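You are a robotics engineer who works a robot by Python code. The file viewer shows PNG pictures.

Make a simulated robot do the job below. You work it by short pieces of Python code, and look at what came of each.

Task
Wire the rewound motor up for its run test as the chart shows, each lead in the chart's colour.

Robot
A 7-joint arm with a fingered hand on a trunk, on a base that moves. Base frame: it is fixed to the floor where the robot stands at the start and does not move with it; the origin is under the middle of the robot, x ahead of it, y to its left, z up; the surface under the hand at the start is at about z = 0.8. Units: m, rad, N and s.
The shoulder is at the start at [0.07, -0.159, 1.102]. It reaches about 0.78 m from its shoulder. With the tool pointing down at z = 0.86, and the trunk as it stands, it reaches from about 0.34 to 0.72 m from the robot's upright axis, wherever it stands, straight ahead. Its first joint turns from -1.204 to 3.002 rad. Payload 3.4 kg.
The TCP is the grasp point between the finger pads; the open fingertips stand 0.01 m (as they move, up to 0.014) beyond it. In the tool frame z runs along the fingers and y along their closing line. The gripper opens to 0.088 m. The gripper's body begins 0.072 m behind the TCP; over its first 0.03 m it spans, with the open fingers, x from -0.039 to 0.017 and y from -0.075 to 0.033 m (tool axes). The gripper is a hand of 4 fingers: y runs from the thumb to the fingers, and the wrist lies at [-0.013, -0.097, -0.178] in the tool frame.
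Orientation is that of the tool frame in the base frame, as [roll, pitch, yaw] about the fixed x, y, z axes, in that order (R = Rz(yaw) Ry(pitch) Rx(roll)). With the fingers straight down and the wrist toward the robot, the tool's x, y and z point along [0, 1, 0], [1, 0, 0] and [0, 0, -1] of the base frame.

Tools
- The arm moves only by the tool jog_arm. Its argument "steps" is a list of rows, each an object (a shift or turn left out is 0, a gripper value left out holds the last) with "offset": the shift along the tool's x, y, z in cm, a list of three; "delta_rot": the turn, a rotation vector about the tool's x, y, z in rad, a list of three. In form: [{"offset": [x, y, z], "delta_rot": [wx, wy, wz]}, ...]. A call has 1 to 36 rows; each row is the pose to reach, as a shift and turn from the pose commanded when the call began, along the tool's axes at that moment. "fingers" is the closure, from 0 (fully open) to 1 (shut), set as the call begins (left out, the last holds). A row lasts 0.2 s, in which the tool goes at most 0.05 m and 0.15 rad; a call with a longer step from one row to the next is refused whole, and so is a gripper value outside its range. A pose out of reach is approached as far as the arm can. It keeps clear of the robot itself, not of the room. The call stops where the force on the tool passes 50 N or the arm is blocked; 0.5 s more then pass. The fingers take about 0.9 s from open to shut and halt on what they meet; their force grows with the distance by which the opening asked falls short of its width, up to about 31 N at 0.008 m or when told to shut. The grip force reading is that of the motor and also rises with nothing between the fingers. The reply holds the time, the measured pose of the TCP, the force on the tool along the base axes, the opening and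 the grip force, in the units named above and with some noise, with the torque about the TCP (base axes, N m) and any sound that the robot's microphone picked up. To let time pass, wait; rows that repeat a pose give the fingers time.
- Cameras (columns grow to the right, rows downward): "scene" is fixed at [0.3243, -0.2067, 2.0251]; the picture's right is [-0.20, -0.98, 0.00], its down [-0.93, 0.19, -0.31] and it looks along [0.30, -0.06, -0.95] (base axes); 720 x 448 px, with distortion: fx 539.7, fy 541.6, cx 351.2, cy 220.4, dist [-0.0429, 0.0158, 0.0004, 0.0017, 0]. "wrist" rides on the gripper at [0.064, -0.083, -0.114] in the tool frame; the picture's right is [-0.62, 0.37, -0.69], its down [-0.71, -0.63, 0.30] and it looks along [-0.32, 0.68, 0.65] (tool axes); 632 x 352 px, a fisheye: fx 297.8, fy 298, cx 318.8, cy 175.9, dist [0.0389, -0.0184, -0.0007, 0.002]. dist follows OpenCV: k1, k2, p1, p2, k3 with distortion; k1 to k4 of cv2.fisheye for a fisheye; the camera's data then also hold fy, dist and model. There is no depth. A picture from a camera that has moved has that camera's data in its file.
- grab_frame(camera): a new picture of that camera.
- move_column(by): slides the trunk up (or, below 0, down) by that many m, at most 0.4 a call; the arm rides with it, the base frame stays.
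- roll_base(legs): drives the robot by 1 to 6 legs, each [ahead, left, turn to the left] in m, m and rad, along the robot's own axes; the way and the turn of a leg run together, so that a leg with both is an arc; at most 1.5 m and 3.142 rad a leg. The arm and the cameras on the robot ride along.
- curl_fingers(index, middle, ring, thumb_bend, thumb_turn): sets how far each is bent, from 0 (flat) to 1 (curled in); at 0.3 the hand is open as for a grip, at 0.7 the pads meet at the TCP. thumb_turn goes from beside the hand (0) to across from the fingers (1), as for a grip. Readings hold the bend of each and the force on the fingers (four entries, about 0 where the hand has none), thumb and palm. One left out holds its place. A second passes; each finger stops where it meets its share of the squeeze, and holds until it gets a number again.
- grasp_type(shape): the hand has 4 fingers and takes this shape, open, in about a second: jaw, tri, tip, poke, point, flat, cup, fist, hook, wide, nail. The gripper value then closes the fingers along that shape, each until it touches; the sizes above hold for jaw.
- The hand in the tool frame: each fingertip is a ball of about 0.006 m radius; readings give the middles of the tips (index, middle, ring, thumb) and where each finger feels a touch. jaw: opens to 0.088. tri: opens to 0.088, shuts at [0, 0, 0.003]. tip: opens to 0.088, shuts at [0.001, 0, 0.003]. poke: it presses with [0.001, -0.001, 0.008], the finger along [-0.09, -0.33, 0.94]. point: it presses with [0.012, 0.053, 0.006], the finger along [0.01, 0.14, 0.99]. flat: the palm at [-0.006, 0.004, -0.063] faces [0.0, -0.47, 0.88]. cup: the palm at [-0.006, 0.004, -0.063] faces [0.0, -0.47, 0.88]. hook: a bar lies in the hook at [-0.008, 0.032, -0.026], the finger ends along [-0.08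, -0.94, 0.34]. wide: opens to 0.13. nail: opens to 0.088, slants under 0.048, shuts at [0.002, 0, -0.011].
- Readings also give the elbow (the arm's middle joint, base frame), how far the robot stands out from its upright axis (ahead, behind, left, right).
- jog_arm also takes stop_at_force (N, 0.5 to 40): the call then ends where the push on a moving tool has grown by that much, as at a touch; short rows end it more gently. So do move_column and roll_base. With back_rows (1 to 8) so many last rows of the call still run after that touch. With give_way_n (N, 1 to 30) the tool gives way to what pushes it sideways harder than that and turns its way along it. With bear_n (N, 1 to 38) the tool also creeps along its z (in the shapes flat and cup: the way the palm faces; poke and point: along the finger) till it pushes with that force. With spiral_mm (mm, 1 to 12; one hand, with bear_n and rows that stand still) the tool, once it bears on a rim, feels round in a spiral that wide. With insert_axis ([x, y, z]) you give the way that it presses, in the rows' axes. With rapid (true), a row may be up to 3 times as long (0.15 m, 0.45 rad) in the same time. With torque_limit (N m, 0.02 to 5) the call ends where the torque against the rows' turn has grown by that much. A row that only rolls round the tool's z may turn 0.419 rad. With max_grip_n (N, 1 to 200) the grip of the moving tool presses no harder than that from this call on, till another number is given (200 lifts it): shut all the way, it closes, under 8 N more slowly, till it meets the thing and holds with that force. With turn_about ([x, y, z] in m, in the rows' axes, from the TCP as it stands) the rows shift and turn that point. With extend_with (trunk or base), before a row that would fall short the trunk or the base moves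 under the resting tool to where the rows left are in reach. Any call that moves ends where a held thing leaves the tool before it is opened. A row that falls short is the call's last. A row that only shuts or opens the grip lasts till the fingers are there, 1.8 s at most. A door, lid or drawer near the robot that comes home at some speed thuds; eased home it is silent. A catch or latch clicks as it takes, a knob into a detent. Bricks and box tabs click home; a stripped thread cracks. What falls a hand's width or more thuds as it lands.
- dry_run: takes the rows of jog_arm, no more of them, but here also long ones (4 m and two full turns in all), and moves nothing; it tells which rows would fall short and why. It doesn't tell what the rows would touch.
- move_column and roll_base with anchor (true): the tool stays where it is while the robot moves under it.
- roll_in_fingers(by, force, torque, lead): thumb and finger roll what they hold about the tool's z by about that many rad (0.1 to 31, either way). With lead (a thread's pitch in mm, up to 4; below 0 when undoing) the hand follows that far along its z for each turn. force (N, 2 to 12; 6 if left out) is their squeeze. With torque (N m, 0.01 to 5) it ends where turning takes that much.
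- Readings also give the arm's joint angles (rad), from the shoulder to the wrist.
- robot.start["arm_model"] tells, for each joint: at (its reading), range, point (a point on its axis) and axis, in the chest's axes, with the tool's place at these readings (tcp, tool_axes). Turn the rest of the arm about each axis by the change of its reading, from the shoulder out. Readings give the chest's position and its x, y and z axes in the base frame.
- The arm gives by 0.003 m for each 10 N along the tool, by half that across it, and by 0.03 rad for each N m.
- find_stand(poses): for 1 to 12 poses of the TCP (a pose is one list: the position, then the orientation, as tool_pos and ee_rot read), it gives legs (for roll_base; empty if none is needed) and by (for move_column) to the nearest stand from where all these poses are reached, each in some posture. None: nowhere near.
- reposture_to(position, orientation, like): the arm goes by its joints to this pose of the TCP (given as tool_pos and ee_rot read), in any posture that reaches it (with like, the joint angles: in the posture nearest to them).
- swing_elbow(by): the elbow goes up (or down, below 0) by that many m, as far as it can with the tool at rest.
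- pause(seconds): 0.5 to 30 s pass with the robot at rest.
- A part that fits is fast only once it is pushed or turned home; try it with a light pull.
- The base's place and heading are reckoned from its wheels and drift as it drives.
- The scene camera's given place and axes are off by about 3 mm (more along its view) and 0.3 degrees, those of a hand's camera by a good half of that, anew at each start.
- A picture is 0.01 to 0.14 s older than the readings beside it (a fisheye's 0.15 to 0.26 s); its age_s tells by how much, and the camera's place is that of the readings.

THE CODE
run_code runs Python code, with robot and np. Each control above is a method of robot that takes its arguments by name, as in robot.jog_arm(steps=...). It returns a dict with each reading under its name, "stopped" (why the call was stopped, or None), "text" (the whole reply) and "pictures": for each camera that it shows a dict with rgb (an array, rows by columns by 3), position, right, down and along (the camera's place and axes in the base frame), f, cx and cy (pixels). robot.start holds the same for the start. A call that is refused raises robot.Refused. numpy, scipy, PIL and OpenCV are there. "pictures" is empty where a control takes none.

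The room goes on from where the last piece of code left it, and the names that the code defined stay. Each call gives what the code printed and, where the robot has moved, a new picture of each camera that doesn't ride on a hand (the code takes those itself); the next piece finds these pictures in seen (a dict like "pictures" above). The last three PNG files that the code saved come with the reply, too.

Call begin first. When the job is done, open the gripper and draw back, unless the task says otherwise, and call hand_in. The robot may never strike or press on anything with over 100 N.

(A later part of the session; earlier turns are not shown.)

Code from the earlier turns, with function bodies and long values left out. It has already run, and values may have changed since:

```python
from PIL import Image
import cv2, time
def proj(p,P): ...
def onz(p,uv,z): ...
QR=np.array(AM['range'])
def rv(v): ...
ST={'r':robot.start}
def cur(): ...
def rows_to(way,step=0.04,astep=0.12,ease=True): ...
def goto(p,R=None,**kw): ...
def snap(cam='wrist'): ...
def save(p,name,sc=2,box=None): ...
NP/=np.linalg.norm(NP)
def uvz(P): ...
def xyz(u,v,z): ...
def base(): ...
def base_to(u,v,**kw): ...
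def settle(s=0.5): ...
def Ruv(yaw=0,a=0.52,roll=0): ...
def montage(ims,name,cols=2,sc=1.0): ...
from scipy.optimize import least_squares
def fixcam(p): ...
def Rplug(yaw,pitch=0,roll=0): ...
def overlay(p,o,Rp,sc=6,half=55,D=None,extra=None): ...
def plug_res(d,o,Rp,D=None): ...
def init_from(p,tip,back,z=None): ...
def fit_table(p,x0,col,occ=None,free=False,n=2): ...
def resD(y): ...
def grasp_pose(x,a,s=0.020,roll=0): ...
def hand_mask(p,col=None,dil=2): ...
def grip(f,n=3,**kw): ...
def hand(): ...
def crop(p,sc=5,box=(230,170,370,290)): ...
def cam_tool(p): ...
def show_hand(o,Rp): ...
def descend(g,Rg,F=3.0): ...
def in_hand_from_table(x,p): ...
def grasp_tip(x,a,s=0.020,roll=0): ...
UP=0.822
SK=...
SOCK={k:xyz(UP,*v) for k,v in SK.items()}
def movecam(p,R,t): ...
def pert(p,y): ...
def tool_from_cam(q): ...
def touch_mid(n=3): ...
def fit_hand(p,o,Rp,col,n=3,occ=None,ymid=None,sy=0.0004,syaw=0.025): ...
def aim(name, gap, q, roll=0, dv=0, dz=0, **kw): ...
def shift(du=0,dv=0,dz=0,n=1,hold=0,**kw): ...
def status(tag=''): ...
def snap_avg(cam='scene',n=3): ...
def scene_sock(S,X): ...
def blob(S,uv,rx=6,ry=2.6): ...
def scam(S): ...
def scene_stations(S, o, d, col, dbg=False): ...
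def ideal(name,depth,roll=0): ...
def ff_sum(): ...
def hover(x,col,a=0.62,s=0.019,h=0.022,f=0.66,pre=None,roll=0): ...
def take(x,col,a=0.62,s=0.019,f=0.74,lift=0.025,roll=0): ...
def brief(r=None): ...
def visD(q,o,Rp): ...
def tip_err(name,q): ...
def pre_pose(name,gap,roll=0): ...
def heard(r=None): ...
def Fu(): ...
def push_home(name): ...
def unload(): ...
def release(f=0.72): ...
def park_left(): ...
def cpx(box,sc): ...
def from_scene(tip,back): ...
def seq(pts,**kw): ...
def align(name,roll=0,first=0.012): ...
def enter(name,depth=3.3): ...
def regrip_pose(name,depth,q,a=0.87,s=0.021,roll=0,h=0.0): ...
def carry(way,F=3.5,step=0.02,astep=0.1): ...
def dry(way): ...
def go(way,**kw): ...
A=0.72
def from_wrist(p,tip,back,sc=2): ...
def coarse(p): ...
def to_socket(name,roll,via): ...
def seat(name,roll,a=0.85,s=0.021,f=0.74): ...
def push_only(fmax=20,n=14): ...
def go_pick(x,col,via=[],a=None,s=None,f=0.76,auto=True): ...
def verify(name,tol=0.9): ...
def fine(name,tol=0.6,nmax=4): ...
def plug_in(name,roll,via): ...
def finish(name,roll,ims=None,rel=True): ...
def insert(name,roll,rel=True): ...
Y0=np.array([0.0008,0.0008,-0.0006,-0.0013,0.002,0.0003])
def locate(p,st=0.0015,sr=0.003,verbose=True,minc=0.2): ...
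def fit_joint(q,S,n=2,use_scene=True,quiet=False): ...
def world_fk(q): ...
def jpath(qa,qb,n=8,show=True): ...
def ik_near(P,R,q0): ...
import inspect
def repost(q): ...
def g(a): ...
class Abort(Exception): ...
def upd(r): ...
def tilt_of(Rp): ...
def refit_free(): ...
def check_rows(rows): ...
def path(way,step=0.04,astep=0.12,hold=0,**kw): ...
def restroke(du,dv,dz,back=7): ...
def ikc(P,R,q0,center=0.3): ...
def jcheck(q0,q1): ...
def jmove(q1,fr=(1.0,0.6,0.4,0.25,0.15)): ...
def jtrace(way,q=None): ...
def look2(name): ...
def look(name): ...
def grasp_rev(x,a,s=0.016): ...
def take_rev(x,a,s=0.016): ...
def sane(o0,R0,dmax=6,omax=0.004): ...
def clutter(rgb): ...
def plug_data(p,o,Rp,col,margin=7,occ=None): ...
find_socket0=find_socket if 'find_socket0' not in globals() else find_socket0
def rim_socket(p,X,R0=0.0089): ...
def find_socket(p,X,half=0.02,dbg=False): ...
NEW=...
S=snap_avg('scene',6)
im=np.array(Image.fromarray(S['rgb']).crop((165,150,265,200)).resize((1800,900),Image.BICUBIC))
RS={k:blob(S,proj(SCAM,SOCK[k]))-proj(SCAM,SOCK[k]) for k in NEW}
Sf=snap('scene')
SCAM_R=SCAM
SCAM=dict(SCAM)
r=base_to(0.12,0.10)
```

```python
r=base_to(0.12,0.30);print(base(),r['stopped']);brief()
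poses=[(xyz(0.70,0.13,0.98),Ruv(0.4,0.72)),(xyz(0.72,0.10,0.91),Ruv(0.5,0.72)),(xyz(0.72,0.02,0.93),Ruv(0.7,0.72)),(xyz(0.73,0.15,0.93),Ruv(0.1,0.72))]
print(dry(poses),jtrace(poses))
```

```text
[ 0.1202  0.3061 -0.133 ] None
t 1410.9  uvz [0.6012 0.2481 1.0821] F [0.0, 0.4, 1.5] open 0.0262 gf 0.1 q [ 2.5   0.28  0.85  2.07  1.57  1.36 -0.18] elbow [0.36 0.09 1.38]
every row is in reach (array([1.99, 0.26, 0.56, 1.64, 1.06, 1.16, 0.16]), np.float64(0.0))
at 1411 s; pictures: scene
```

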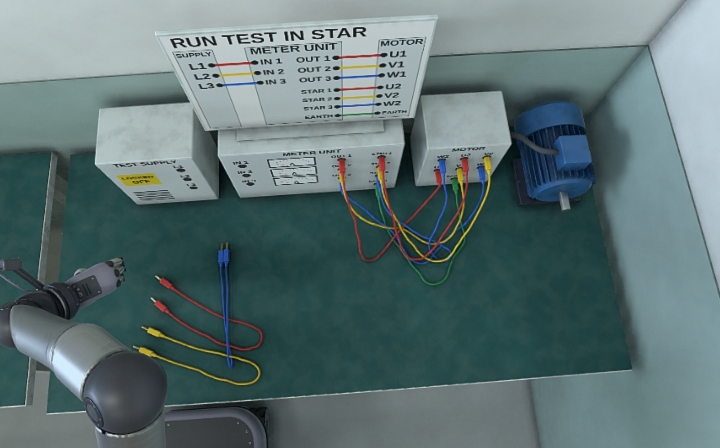

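```python
VW=[]
for P_,R_ in poses:
    go([(P_,R_)],step=0.03,astep=0.1);settle(0.8);VW.append(pert(fixcam(snap_avg('wrist',2)),Y0))
obs=[]
for q in VW:
    for k in NEW:
        f=find_socket0(q,SOCK[k],0.026)
        if f and 0.008<f[2]<0.0098: obs.append((q,k,f[0]));print(k,np.round(uvz(f[1]-SOCK[k])*1000,1),end=' ')
    print()
C0=xyz(0.75,0.1,0.9)
def Tof(y): Rz=rv([0,0,y[3]]); return Rz,C0-Rz@C0+y[:3]
s=least_squares(lambda y:np.r_[np.concatenate([proj(movecam(q,*Tof(y)),SOCK[k])-uv for q,k,uv in obs]),y[2]/0.0005],np.zeros(4),x_scale=0.001,loss='soft_l1')
print(np.round(s.x*1000,1),'rms px',np.sqrt(np.mean(s.fun**2)))
montage(VW,'m.png',cols=2,sc=1.5)
```

```text
L1 [-0.   0.2  0.1] L2 [-0.   0.3  0.1] L3 [0.  0.3 0.1] IN1 [-0.  -0.5 -0.1] IN2 [ 0.  -0.4 -0.1] IN3 [-0.  -0.3 -0.2] 
L1 [-0.  -0.4 -1.6] L2 [ 0.  -0.3 -1.9] L3 [-0.  -0.3 -2.4] IN2 [ 0.  -1.9 -2.1] IN3 [-0.  -1.9 -2.5] 
L1 [-0.  -0.2 -0.8] L2 [ 0.  -0.1 -0.9] L3 [-0.  -0.  -1.2] IN1 [ 0.  -1.1 -0.9] IN2 [ 0.  -1.1 -1.1] IN3 [ 0.  -1.1 -1.3] 
L1 [-0.  -0.8 -0.4] L2 [ 0.  -0.8 -0.9] L3 [-0.  -0.6 -1.4] IN1 [ 0.  -2.5 -0.4] IN2 [-0.  -2.4 -0.8] IN3 [-0.  -2.2 -1.3] 
[0.9 0.1 0.3 2.7] rms px 0.6801427945231735
at 1421 s; pictures: scene, m.png
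```

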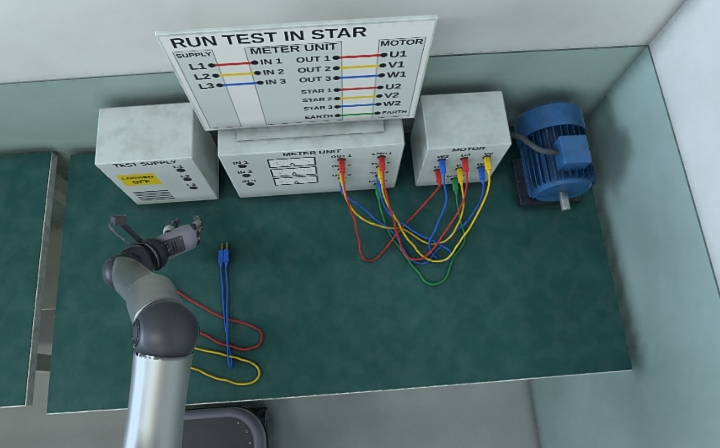

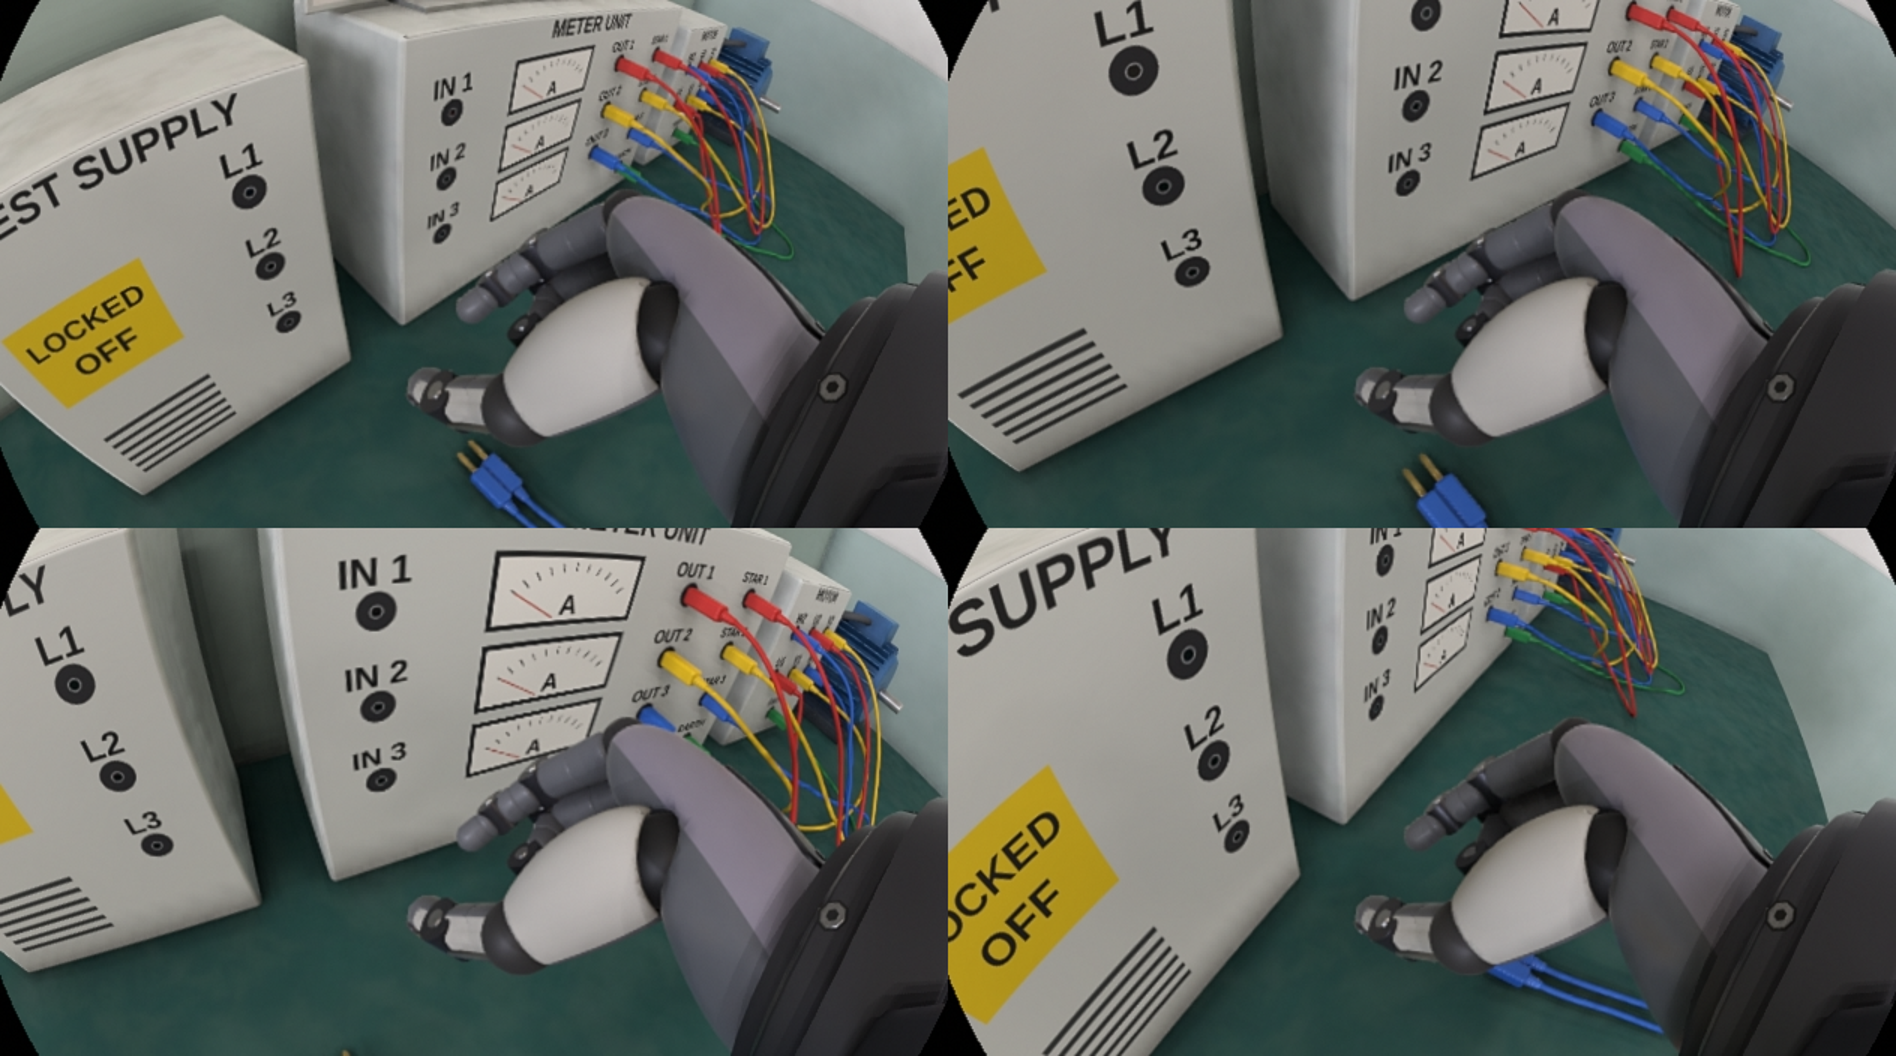

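```python
Y0=Y0+np.array([0.0008,0.0001,0.0003,0,0,0.001])
xR=from_scene((227,242),(226.5,262.5));xL=from_scene((221.5,243),(220.5,263))
go([(xyz(0.66,0.10,0.93),Ruv(0.3,0.4)),(xyz(0.56,0.09,0.88),Ruv(0.5,0.2))],step=0.03);settle();p1=fixcam(snap());brief()
go([(xyz(0.63,0.09,0.86),Ruv(0.0,0.3))],step=0.02);settle();p2=fixcam(snap())
montage([p1,p2],'m.png',cols=1,sc=2.5)
```

```text
plug face uvz [0.693 0.089 0.806] yaw rel -2
plug face uvz [0.691 0.103 0.806] yaw rel -3
t 1423.8  uvz [0.56   0.0891 0.8786] F [0.0, 0.3, 0.6] open 0.0262 gf 0.0 q [ 2.2   0.52  0.31  2.21  0.93  1.06 -0.21] elbow [0.4  0.01 1.3 ]
at 1426 s; pictures: scene, m.png
```

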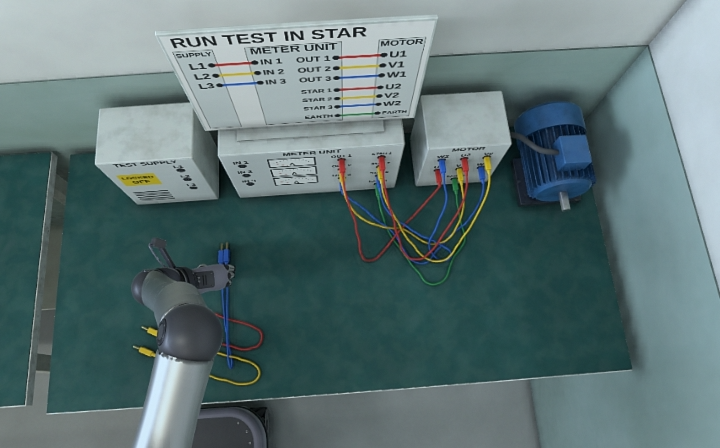

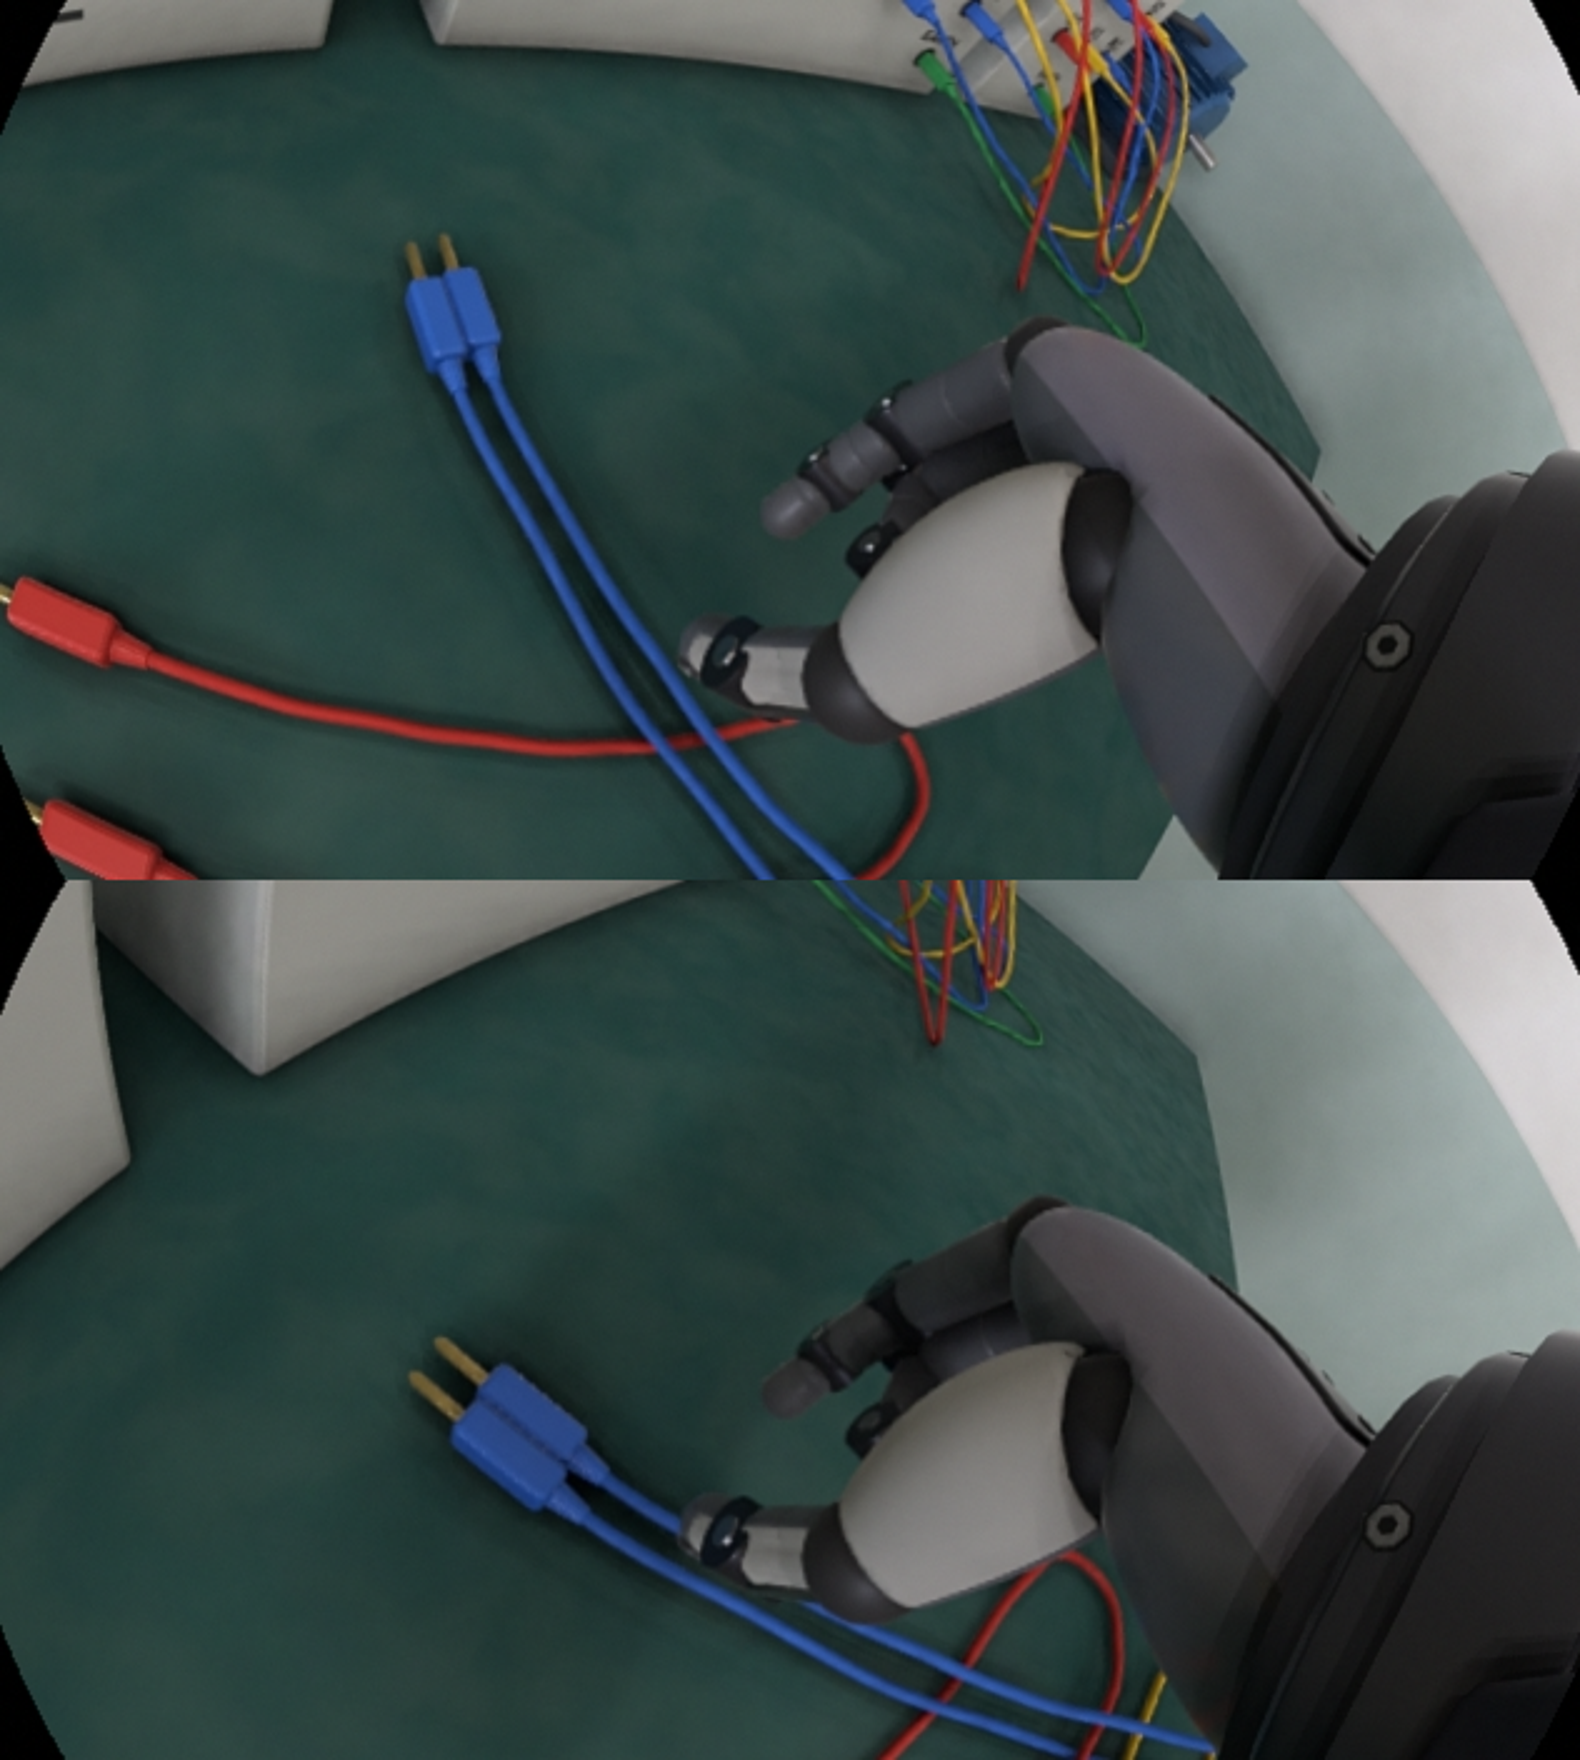

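```python
f=lambda p,u,v,z=0.8055:onz(p,(np.array([u,v])+.5)/2.5-.5,z)
a1,b1=f(p2,583,1520-880),f(p2,607,1478-880); a2,b2=f(p1,458,395),f(p1,493,380)
print(np.round(uvz(np.array([a1,b1,a2,b2]))*1000,1))
mid=(a1+b1+a2+b2)/4-NP*0.004
Rw=Ruv(-0.03,0.15);grip(0.62,4);th=np.array(ST['r']['fingertips'])[3];print(th)
def thumb_at(P_): return P_-Rw@th
m0=np.r_[mid[:2],0.825]
goto(thumb_at(m0),Rw,hold=2,step=0.02);settle()
print('thumb',np.round(uvz(cur()[0]+cur()[1]@np.array(ST['r']['fingertips'])[3])*1000,1),'want',np.round(uvz(m0)*1000,1))
p=fixcam(snap());im=crop(p,6,(180,170,380,320));uv=(proj(p,np.r_[mid[:2],0.8055])-[180,170]+.5)*6;cv2.drawMarker(im,(int(uv[0]),int(uv[1])),(255,0,255),cv2.MARKER_CROSS,20,1);save(im,'m.png',1)
```

```text
[[651.3 104.4 805.5]
 [652.2  90.7 805.5]
 [650.7 105.  805.5]
 [652.8  92.2 805.5]]
[-0.0001 -0.023   0.0026]
thumb [648.1  95.8 823.7] want [647.8  98.1 825. ]
at 1429 s; pictures: scene, m.png
```

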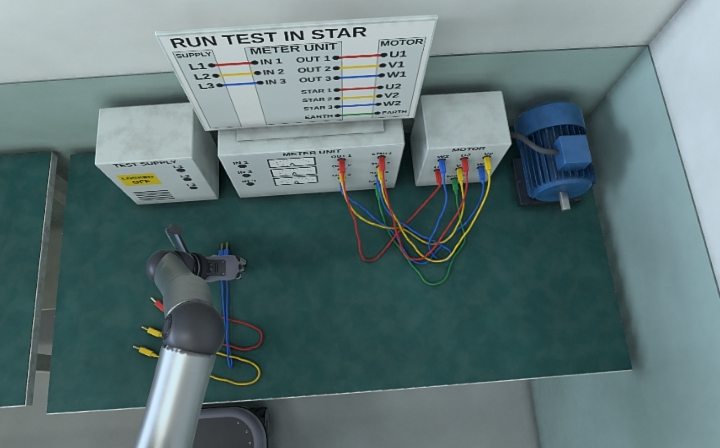

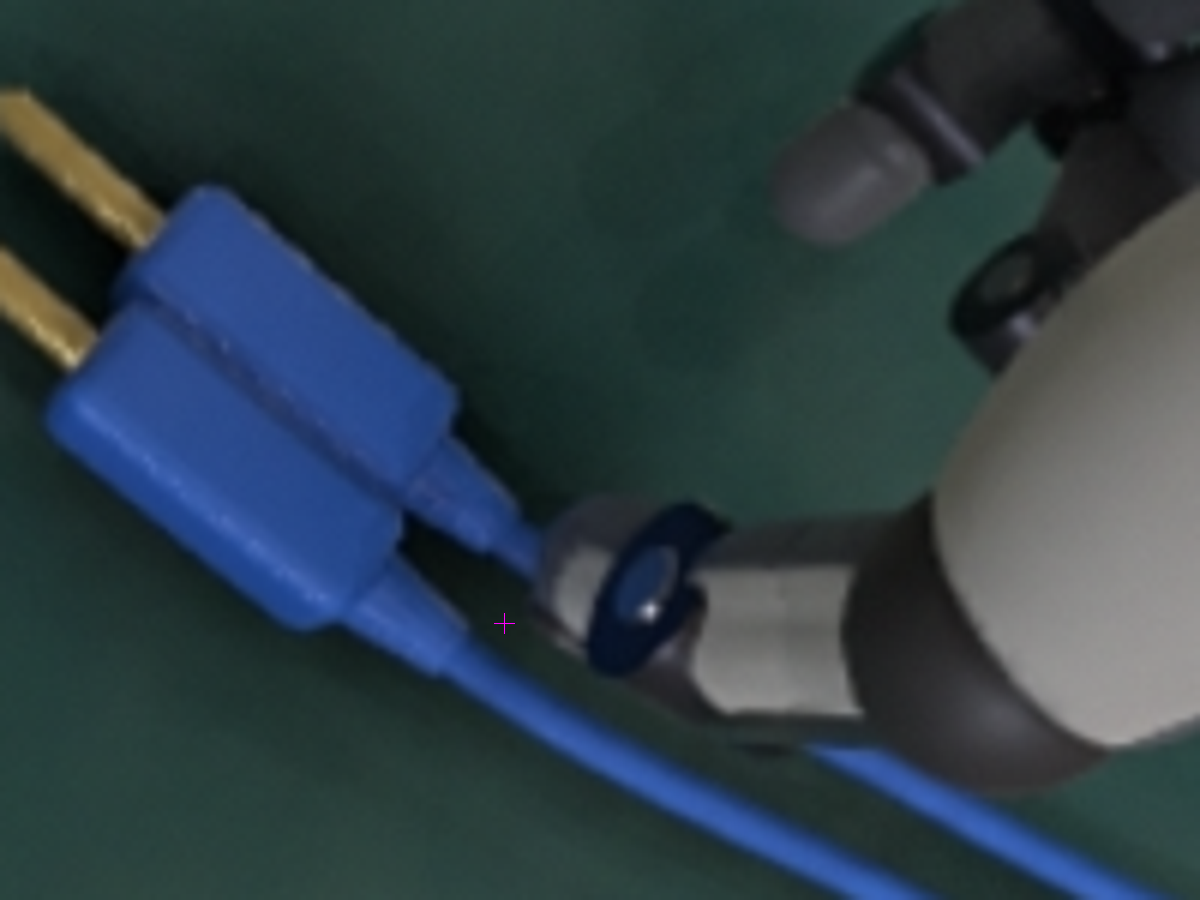

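```python
def thumb(): return cur()[0]+cur()[1]@np.array(ST['r']['fingertips'])[3]
d=np.r_[mid[:2],0.815]-thumb();goto(cur()[0]+d,Rw,hold=2);print(np.round(uvz(thumb())*1000,1))
for i in range(10):
    shift(dz=-0.001,hold=1)
    if ff_sum()>1.2 or thumb()[2]<0.8068: break
print(i,np.round(uvz(thumb())*1000,1));hand()
save(crop(snap(),6,(180,170,380,320)),'m.png',1)
if thumb()[2]<0.809:
    shift(dv=-0.035,n=7,hold=1);hand();shift(dv=0.004,dz=0.05,n=4,hold=1);settle()
p=fixcam(snap());save(p,'w.png',2)
```

```text
[648.4  99.3 814.5]
9 [646.3 100.9 808.4]
open 0.0343 gf 0.1 ff [0.0, 0.1, 0.1, 0.1, 1.6, 0.1] tips [[0.0, 22.7, 2.7], [-7.9, -3.4, -38.7], [0.2, -23.6, 1.9]] touch [None, None, None, [-0.0029, -0.0265, 0.0081]] F [0.8, -0.6, 1.9]
open 0.0333 gf 0.0 ff [0.0, 0.0, 0.0, 0.0, 3.3, 0.0] tips [[0.0, 22.7, 2.7], [-7.9, -3.4, -38.7], [-0.5, -23.8, 2.6]] touch [None, None, None, [-0.0042, -0.026, 0.0098]] F [-0.5, 1.7, 3.7]
at 1439 s; pictures: scene, m.png, w.png
```

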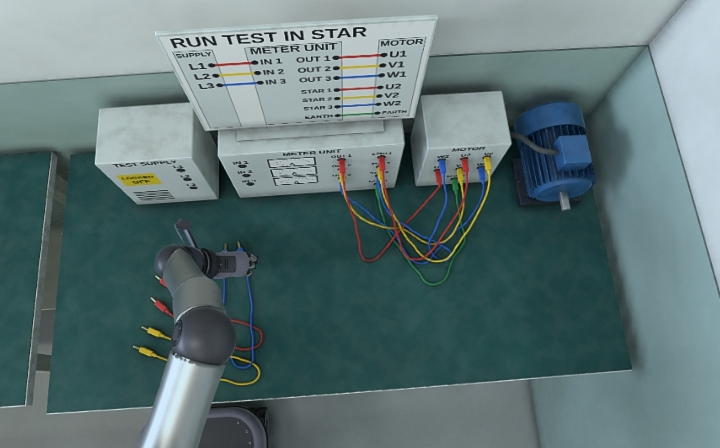

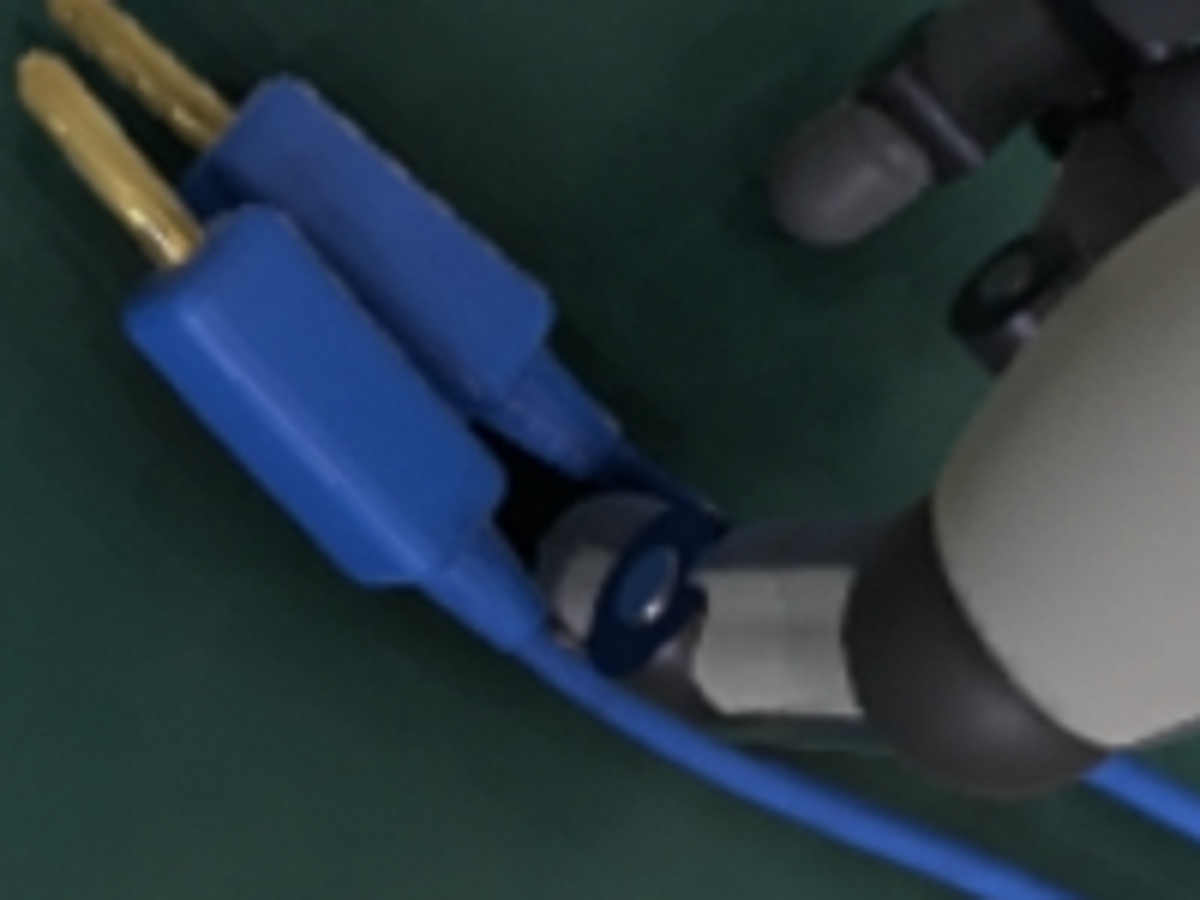

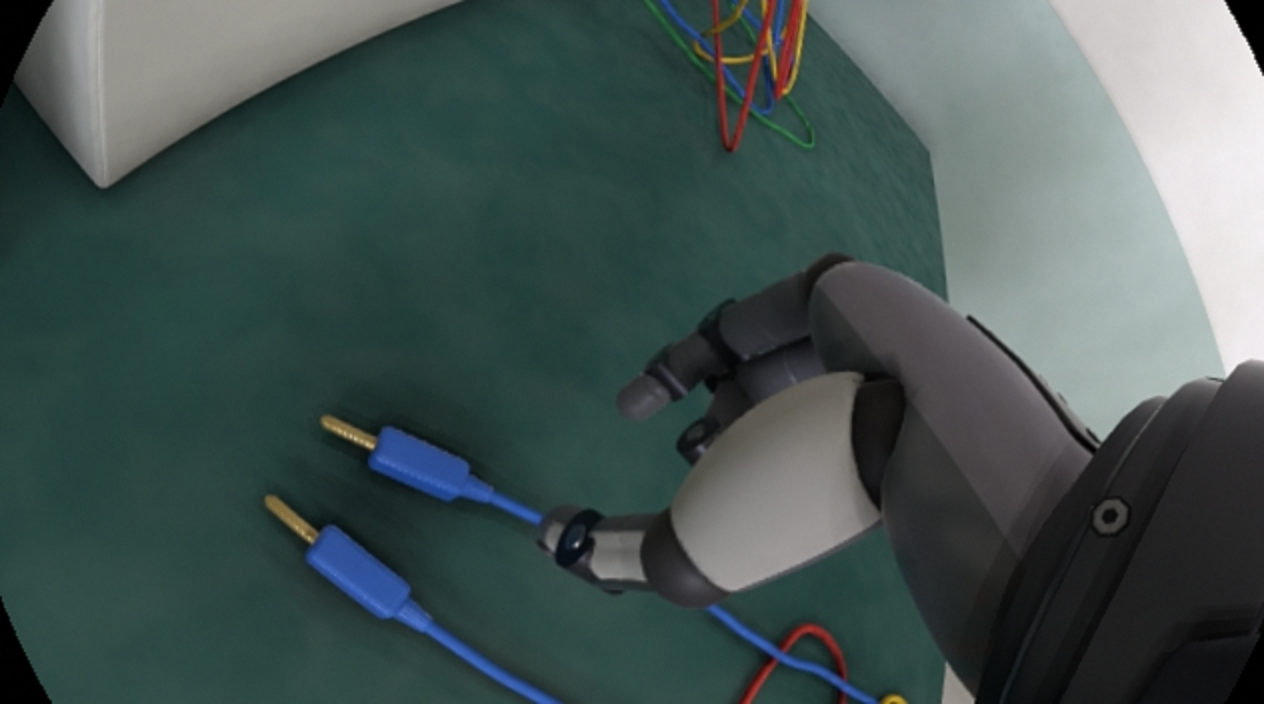

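```python
x=from_wrist(p,(323,421),(462,478))
x,ims0=go_pick(x,'blue',via=[],f=0.77,auto=True);brief()
if ims0: montage(ims0,'m.png')
way=[(xyz(0.64,0.0,0.92),Ruv(0.1,A)),(xyz(0.62,-0.06,1.05),Ruv(0.1,0.9)),(xyz(0.62,-0.08,1.2),Ruv(0.1,1.1)),(xyz(0.62,-0.06,1.36),Ruv(0.2,1.2))]
print(dry(way),jtrace(way))
```

```text
plug face uvz [0.692 0.059 0.806] yaw rel 17
hover fit shift mm [ 1.4 -0.1] deg -3.4 rms 0.097 pose err [1.5 0.4 0.8]
t 1442.2  uvz [0.6692 0.0518 0.8322] F [0.1, -0.1, 0.4] open 0.0261 gf 0.1 q [1.84 0.6  0.38 1.83 0.4  1.05 0.36] elbow [ 0.42 -0.01  1.21]
down 1 TCP-g [-0.9  0.5  1.4] ff [0.1, 0.1, 0.1, 0.1, 0.8, 0.0]
in hand: face [16.1  0.1 19.5] tip [29.6  0.1 31.3] tilt 41.3 yaw 0.1 roll -0.2
open 0.0075 gf 8.6 ff [8.6, 0.0, 0.0, 0.0, 8.8, 0.0] tips [[0.8, 8.8, 3.2], [-7.3, -1.9, -48.5], [0.9, -9.9, 1.8]] touch [[0.0014, 0.0058, 0.0032], None, None, [0.0, -0.0057, 0.0025]] F [-0.27, 0.5, -0.01]
open 0.0075 gf 9.2 ff [8.5, 0.0, 0.1, 0.1, 8.6, 0.0] tips [[0.8, 8.8, 3.2], [-7.3, -1.9, -48.5], [0.1, -10.7, 2.2]] touch [[0.0001, 0.0057, 0.0027], None, None, [0.0002, -0.0066, 0.0021]] F [0.03, -0.1, -0.06]
in hand: face [15.9  0.2 20.3] tip [29.4  0.4 32.1] tilt 41.3 yaw 0.5 roll -0.0
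t 1450.2  uvz [0.6697 0.0543 0.8345] F [0.0, 0.0, -1.0] open 0.0075 gf 9.2 q [1.84 0.58 0.4  1.82 0.48 1.08 0.36] elbow [ 0.43 -0.    1.21]
every row is in reach (array([ 2.95, -0.38, -0.87,  1.94, -1.52,  0.47,  2.98]), np.float64(0.054))
at 1450 s; pictures: scene, m.png
```

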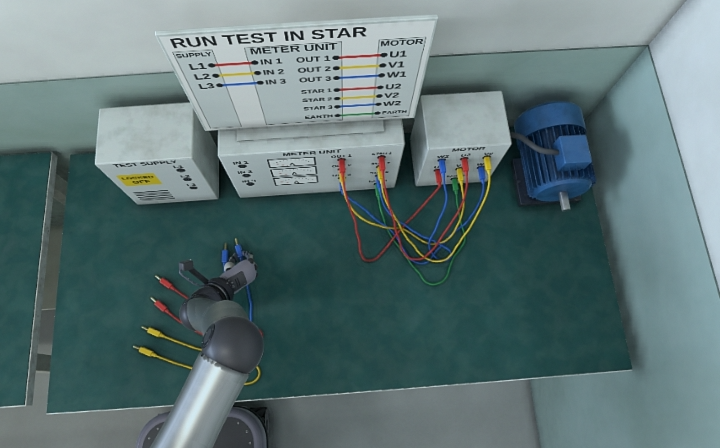

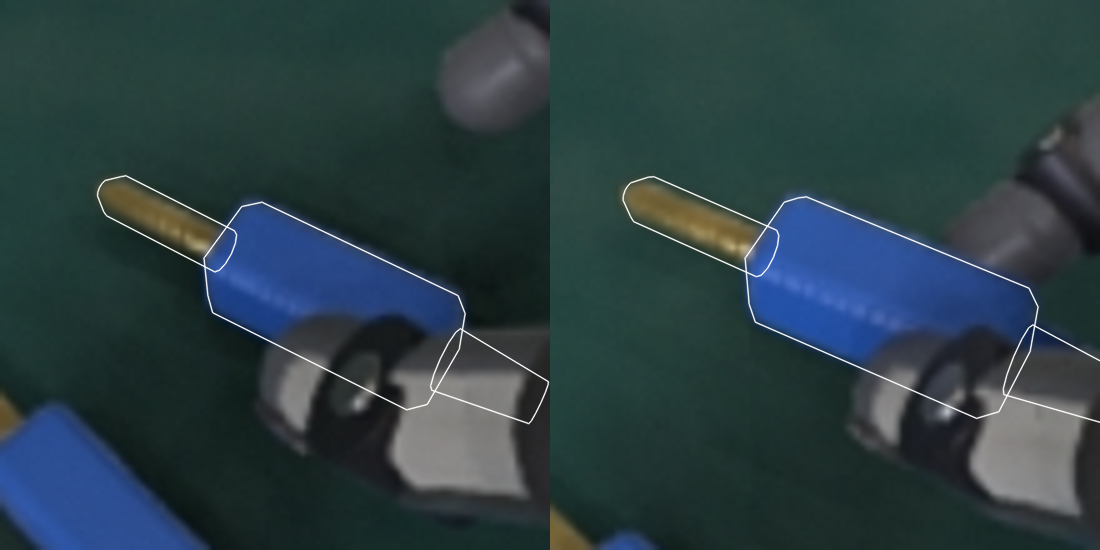

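```python
def jt(way):
    q=np.array(ST['r']['joint angles']);m=9;em=0
    for P_,R_ in rows_to(way,0.03,0.1):
        q,e=ikc(P_,R_,q,center=0.05);m=min(m,np.min(np.minimum(q-QR[:,0],QR[:,1]-q)));em=max(em,e)
    return np.round(q,2).tolist(),round(float(m),2),round(float(em),4)
for R1,R2 in [(Ruv(0.1,0.7,-0.3),Ruv(0.3,0.6,-0.6)),(Ruv(0,0.8,-0.4),Ruv(0,0.9,-0.8)),(Ruv(-0.2,0.8,0),Ruv(-0.3,1.0,0)),(Ruv(-0.2,0.8,-0.3),Ruv(-0.3,0.9,-0.6))]:
    way=[(xyz(0.64,0.02,0.92),Ruv(0.1,A)),(xyz(0.64,0.02,1.10),R1),(xyz(0.64,0.02,1.38),R2)]
    print(dry(way)[:100],jt(way))
```

```text
every row is in reach ([2.52, 0.91, 1.29, 1.8, 0.83, 1.77, -1.39], 0.22, 0.0)
every row is in reach ([2.49, 0.92, 1.19, 1.95, 0.5, 1.84, -1.18], 0.16, 0.0)
every row is in reach ([2.73, 0.67, 0.95, 1.59, 1.24, 1.83, -0.5], 0.18, 0.0)
every row is in reach ([2.85, 0.41, 0.58, 1.67, 1.17, 1.76, -0.73], 0.11, 0.0)
at 1450 s; pictures: scene
```

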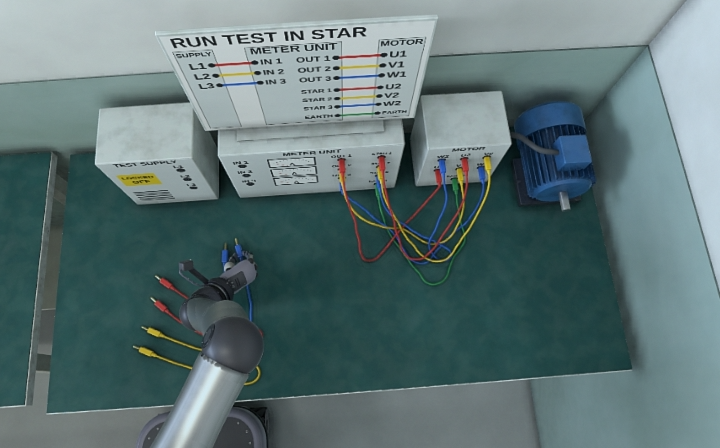

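```python
go([(xyz(0.64,0.02,0.92),Ruv(0.1,A))],step=0.015)
carry([(xyz(0.64,0.01,1.12),Ruv(-0.2,0.85,0))],F=3);brief()
S=snap('scene');save(S,'s.png',6,(90,200,390,420))
```

```text
TCP [ 639.7   11.3 1116.5] F [-0.5  0.2 -0.2] ff 8.6 8.4 tips [[0.8, 8.8, 3.2], [0.9, -9.9, 3.1]]  
t 1460.7  uvz [0.6397 0.0113 1.1165] F [-0.5, 0.3, -0.2] open 0.007 gf 9.3 q [2.66 0.72 0.44 2.1  1.16 1.45 0.03] elbow [ 0.31 -0.03  1.35]
at 1461 s; pictures: scene, s.png
```

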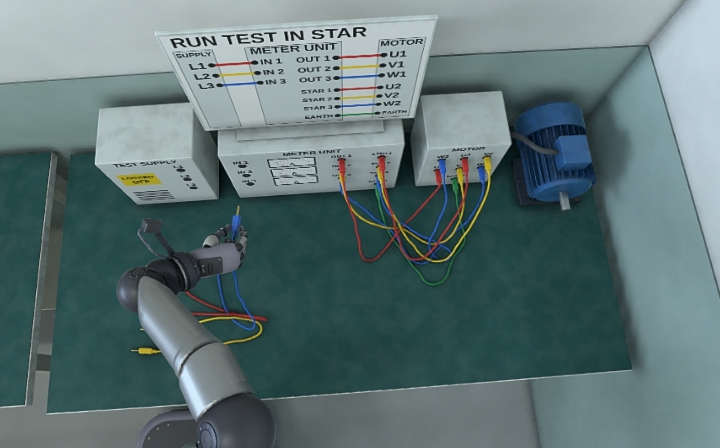

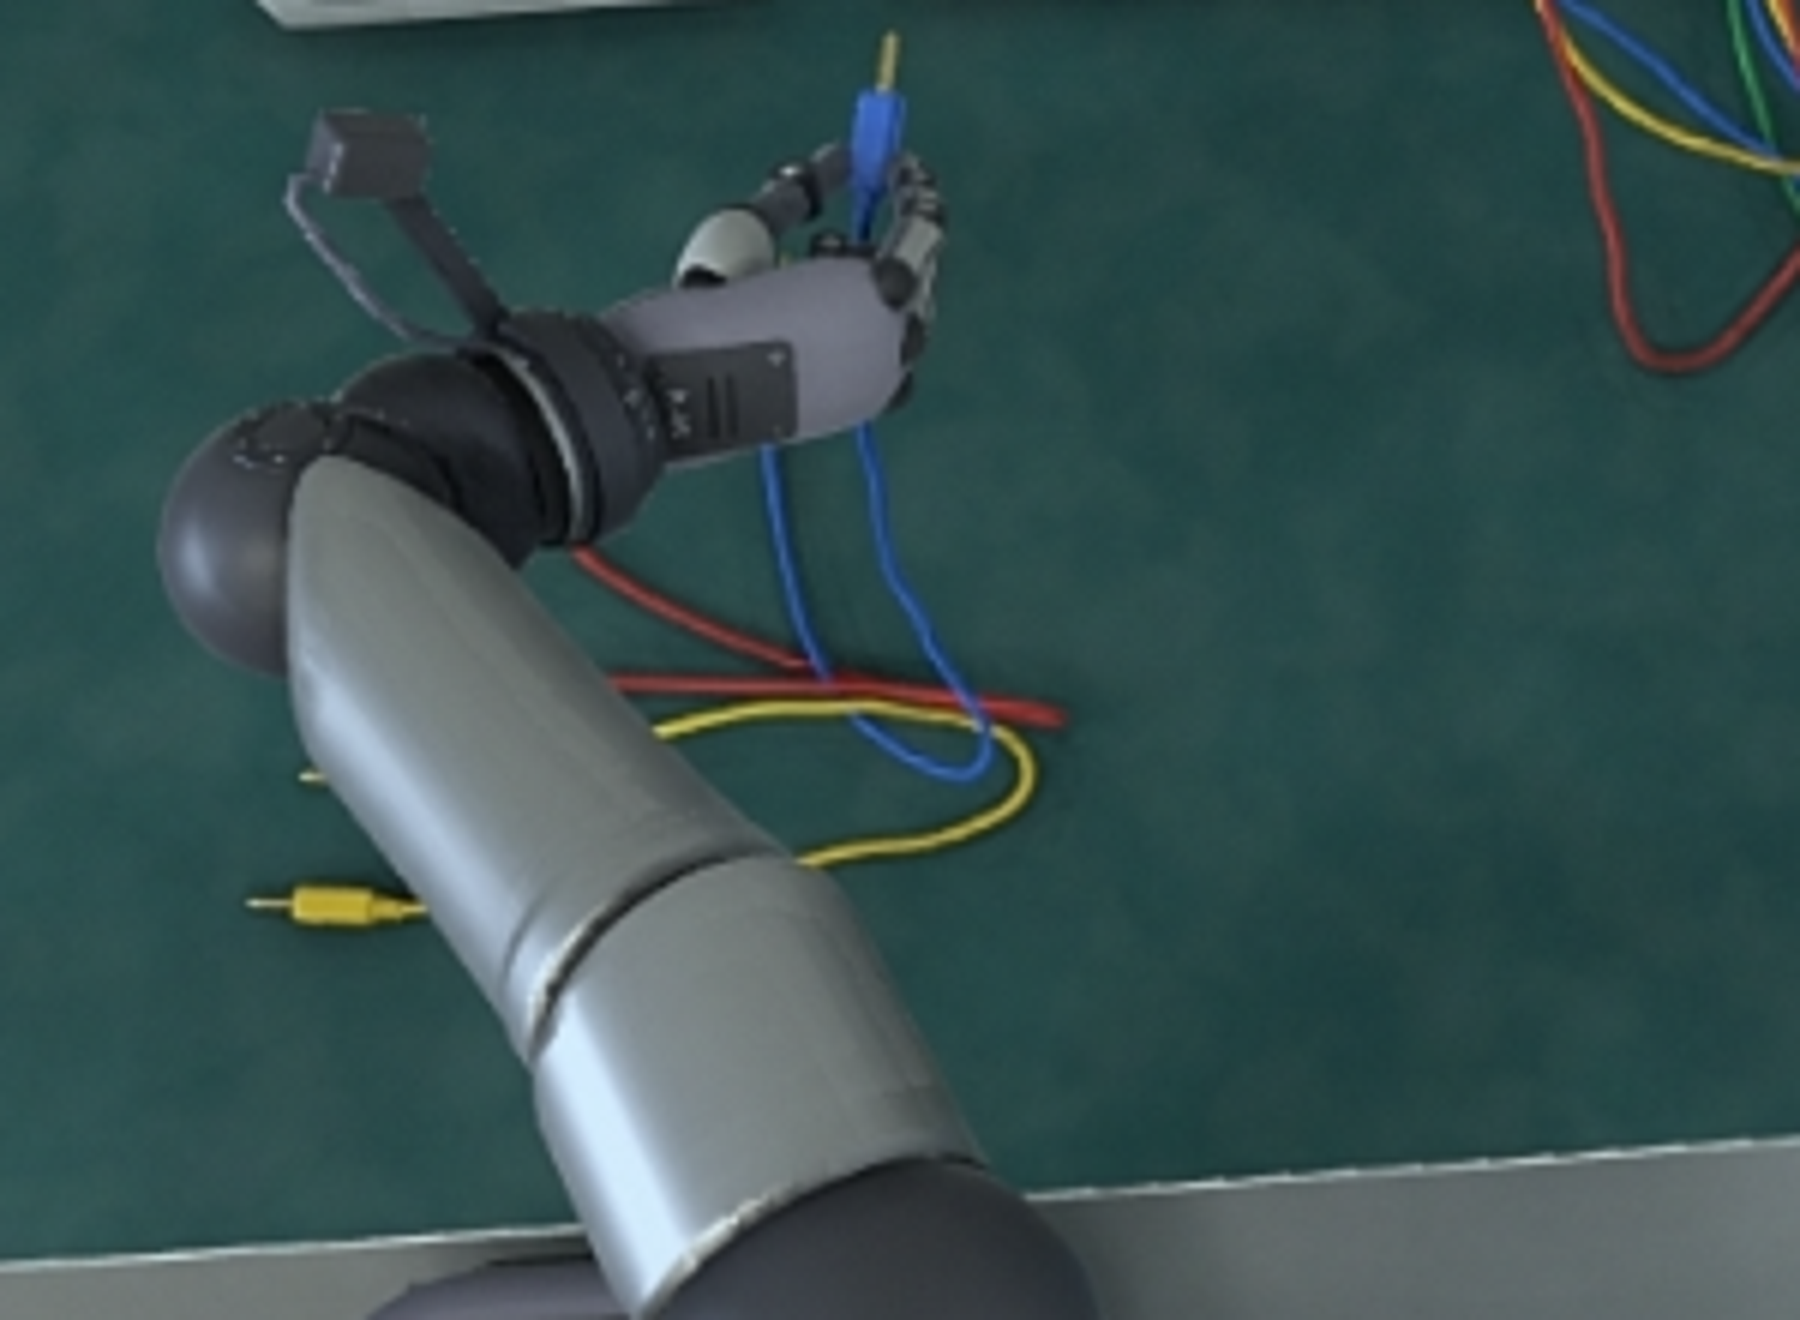

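```python
carry([(xyz(0.62,0.0,1.27),Ruv(-0.3,1.0,0))],F=3);S1=snap('scene')
carry([(xyz(0.63,0.0,1.40),Ruv(-0.3,1.1,0))],F=3);brief();settle(1.0)
S=snap('scene');montage([crop(S1,4,(90,150,330,420)),crop(S,4,(90,150,330,420))],'s.png');save(snap(),'w.png',2)
```

```text
TCP [ 620.1   -0.4 1272.5] F [0.  0.  0.6] ff 8.6 8.5 tips [[0.8, 8.8, 3.2], [0.5, -9.7, 2.6]]  
 TCP [ 629.1   -0.5 1401.6] F [-0.4 -0.1  0.6] ff 8.5 8.6 tips [[0.8, 8.8, 3.2], [0.7, -10.0, 3.3]]  
t 1474.0  uvz [ 0.6291 -0.0005  1.4016] F [-0.4, -0.1, 0.6] open 0.0071 gf 8.7 q [ 2.91  0.65  0.75  1.63  1.29  1.69 -0.45] elbow [ 0.26 -0.01  1.39]
at 1475 s; pictures: scene, s.png, w.png
```

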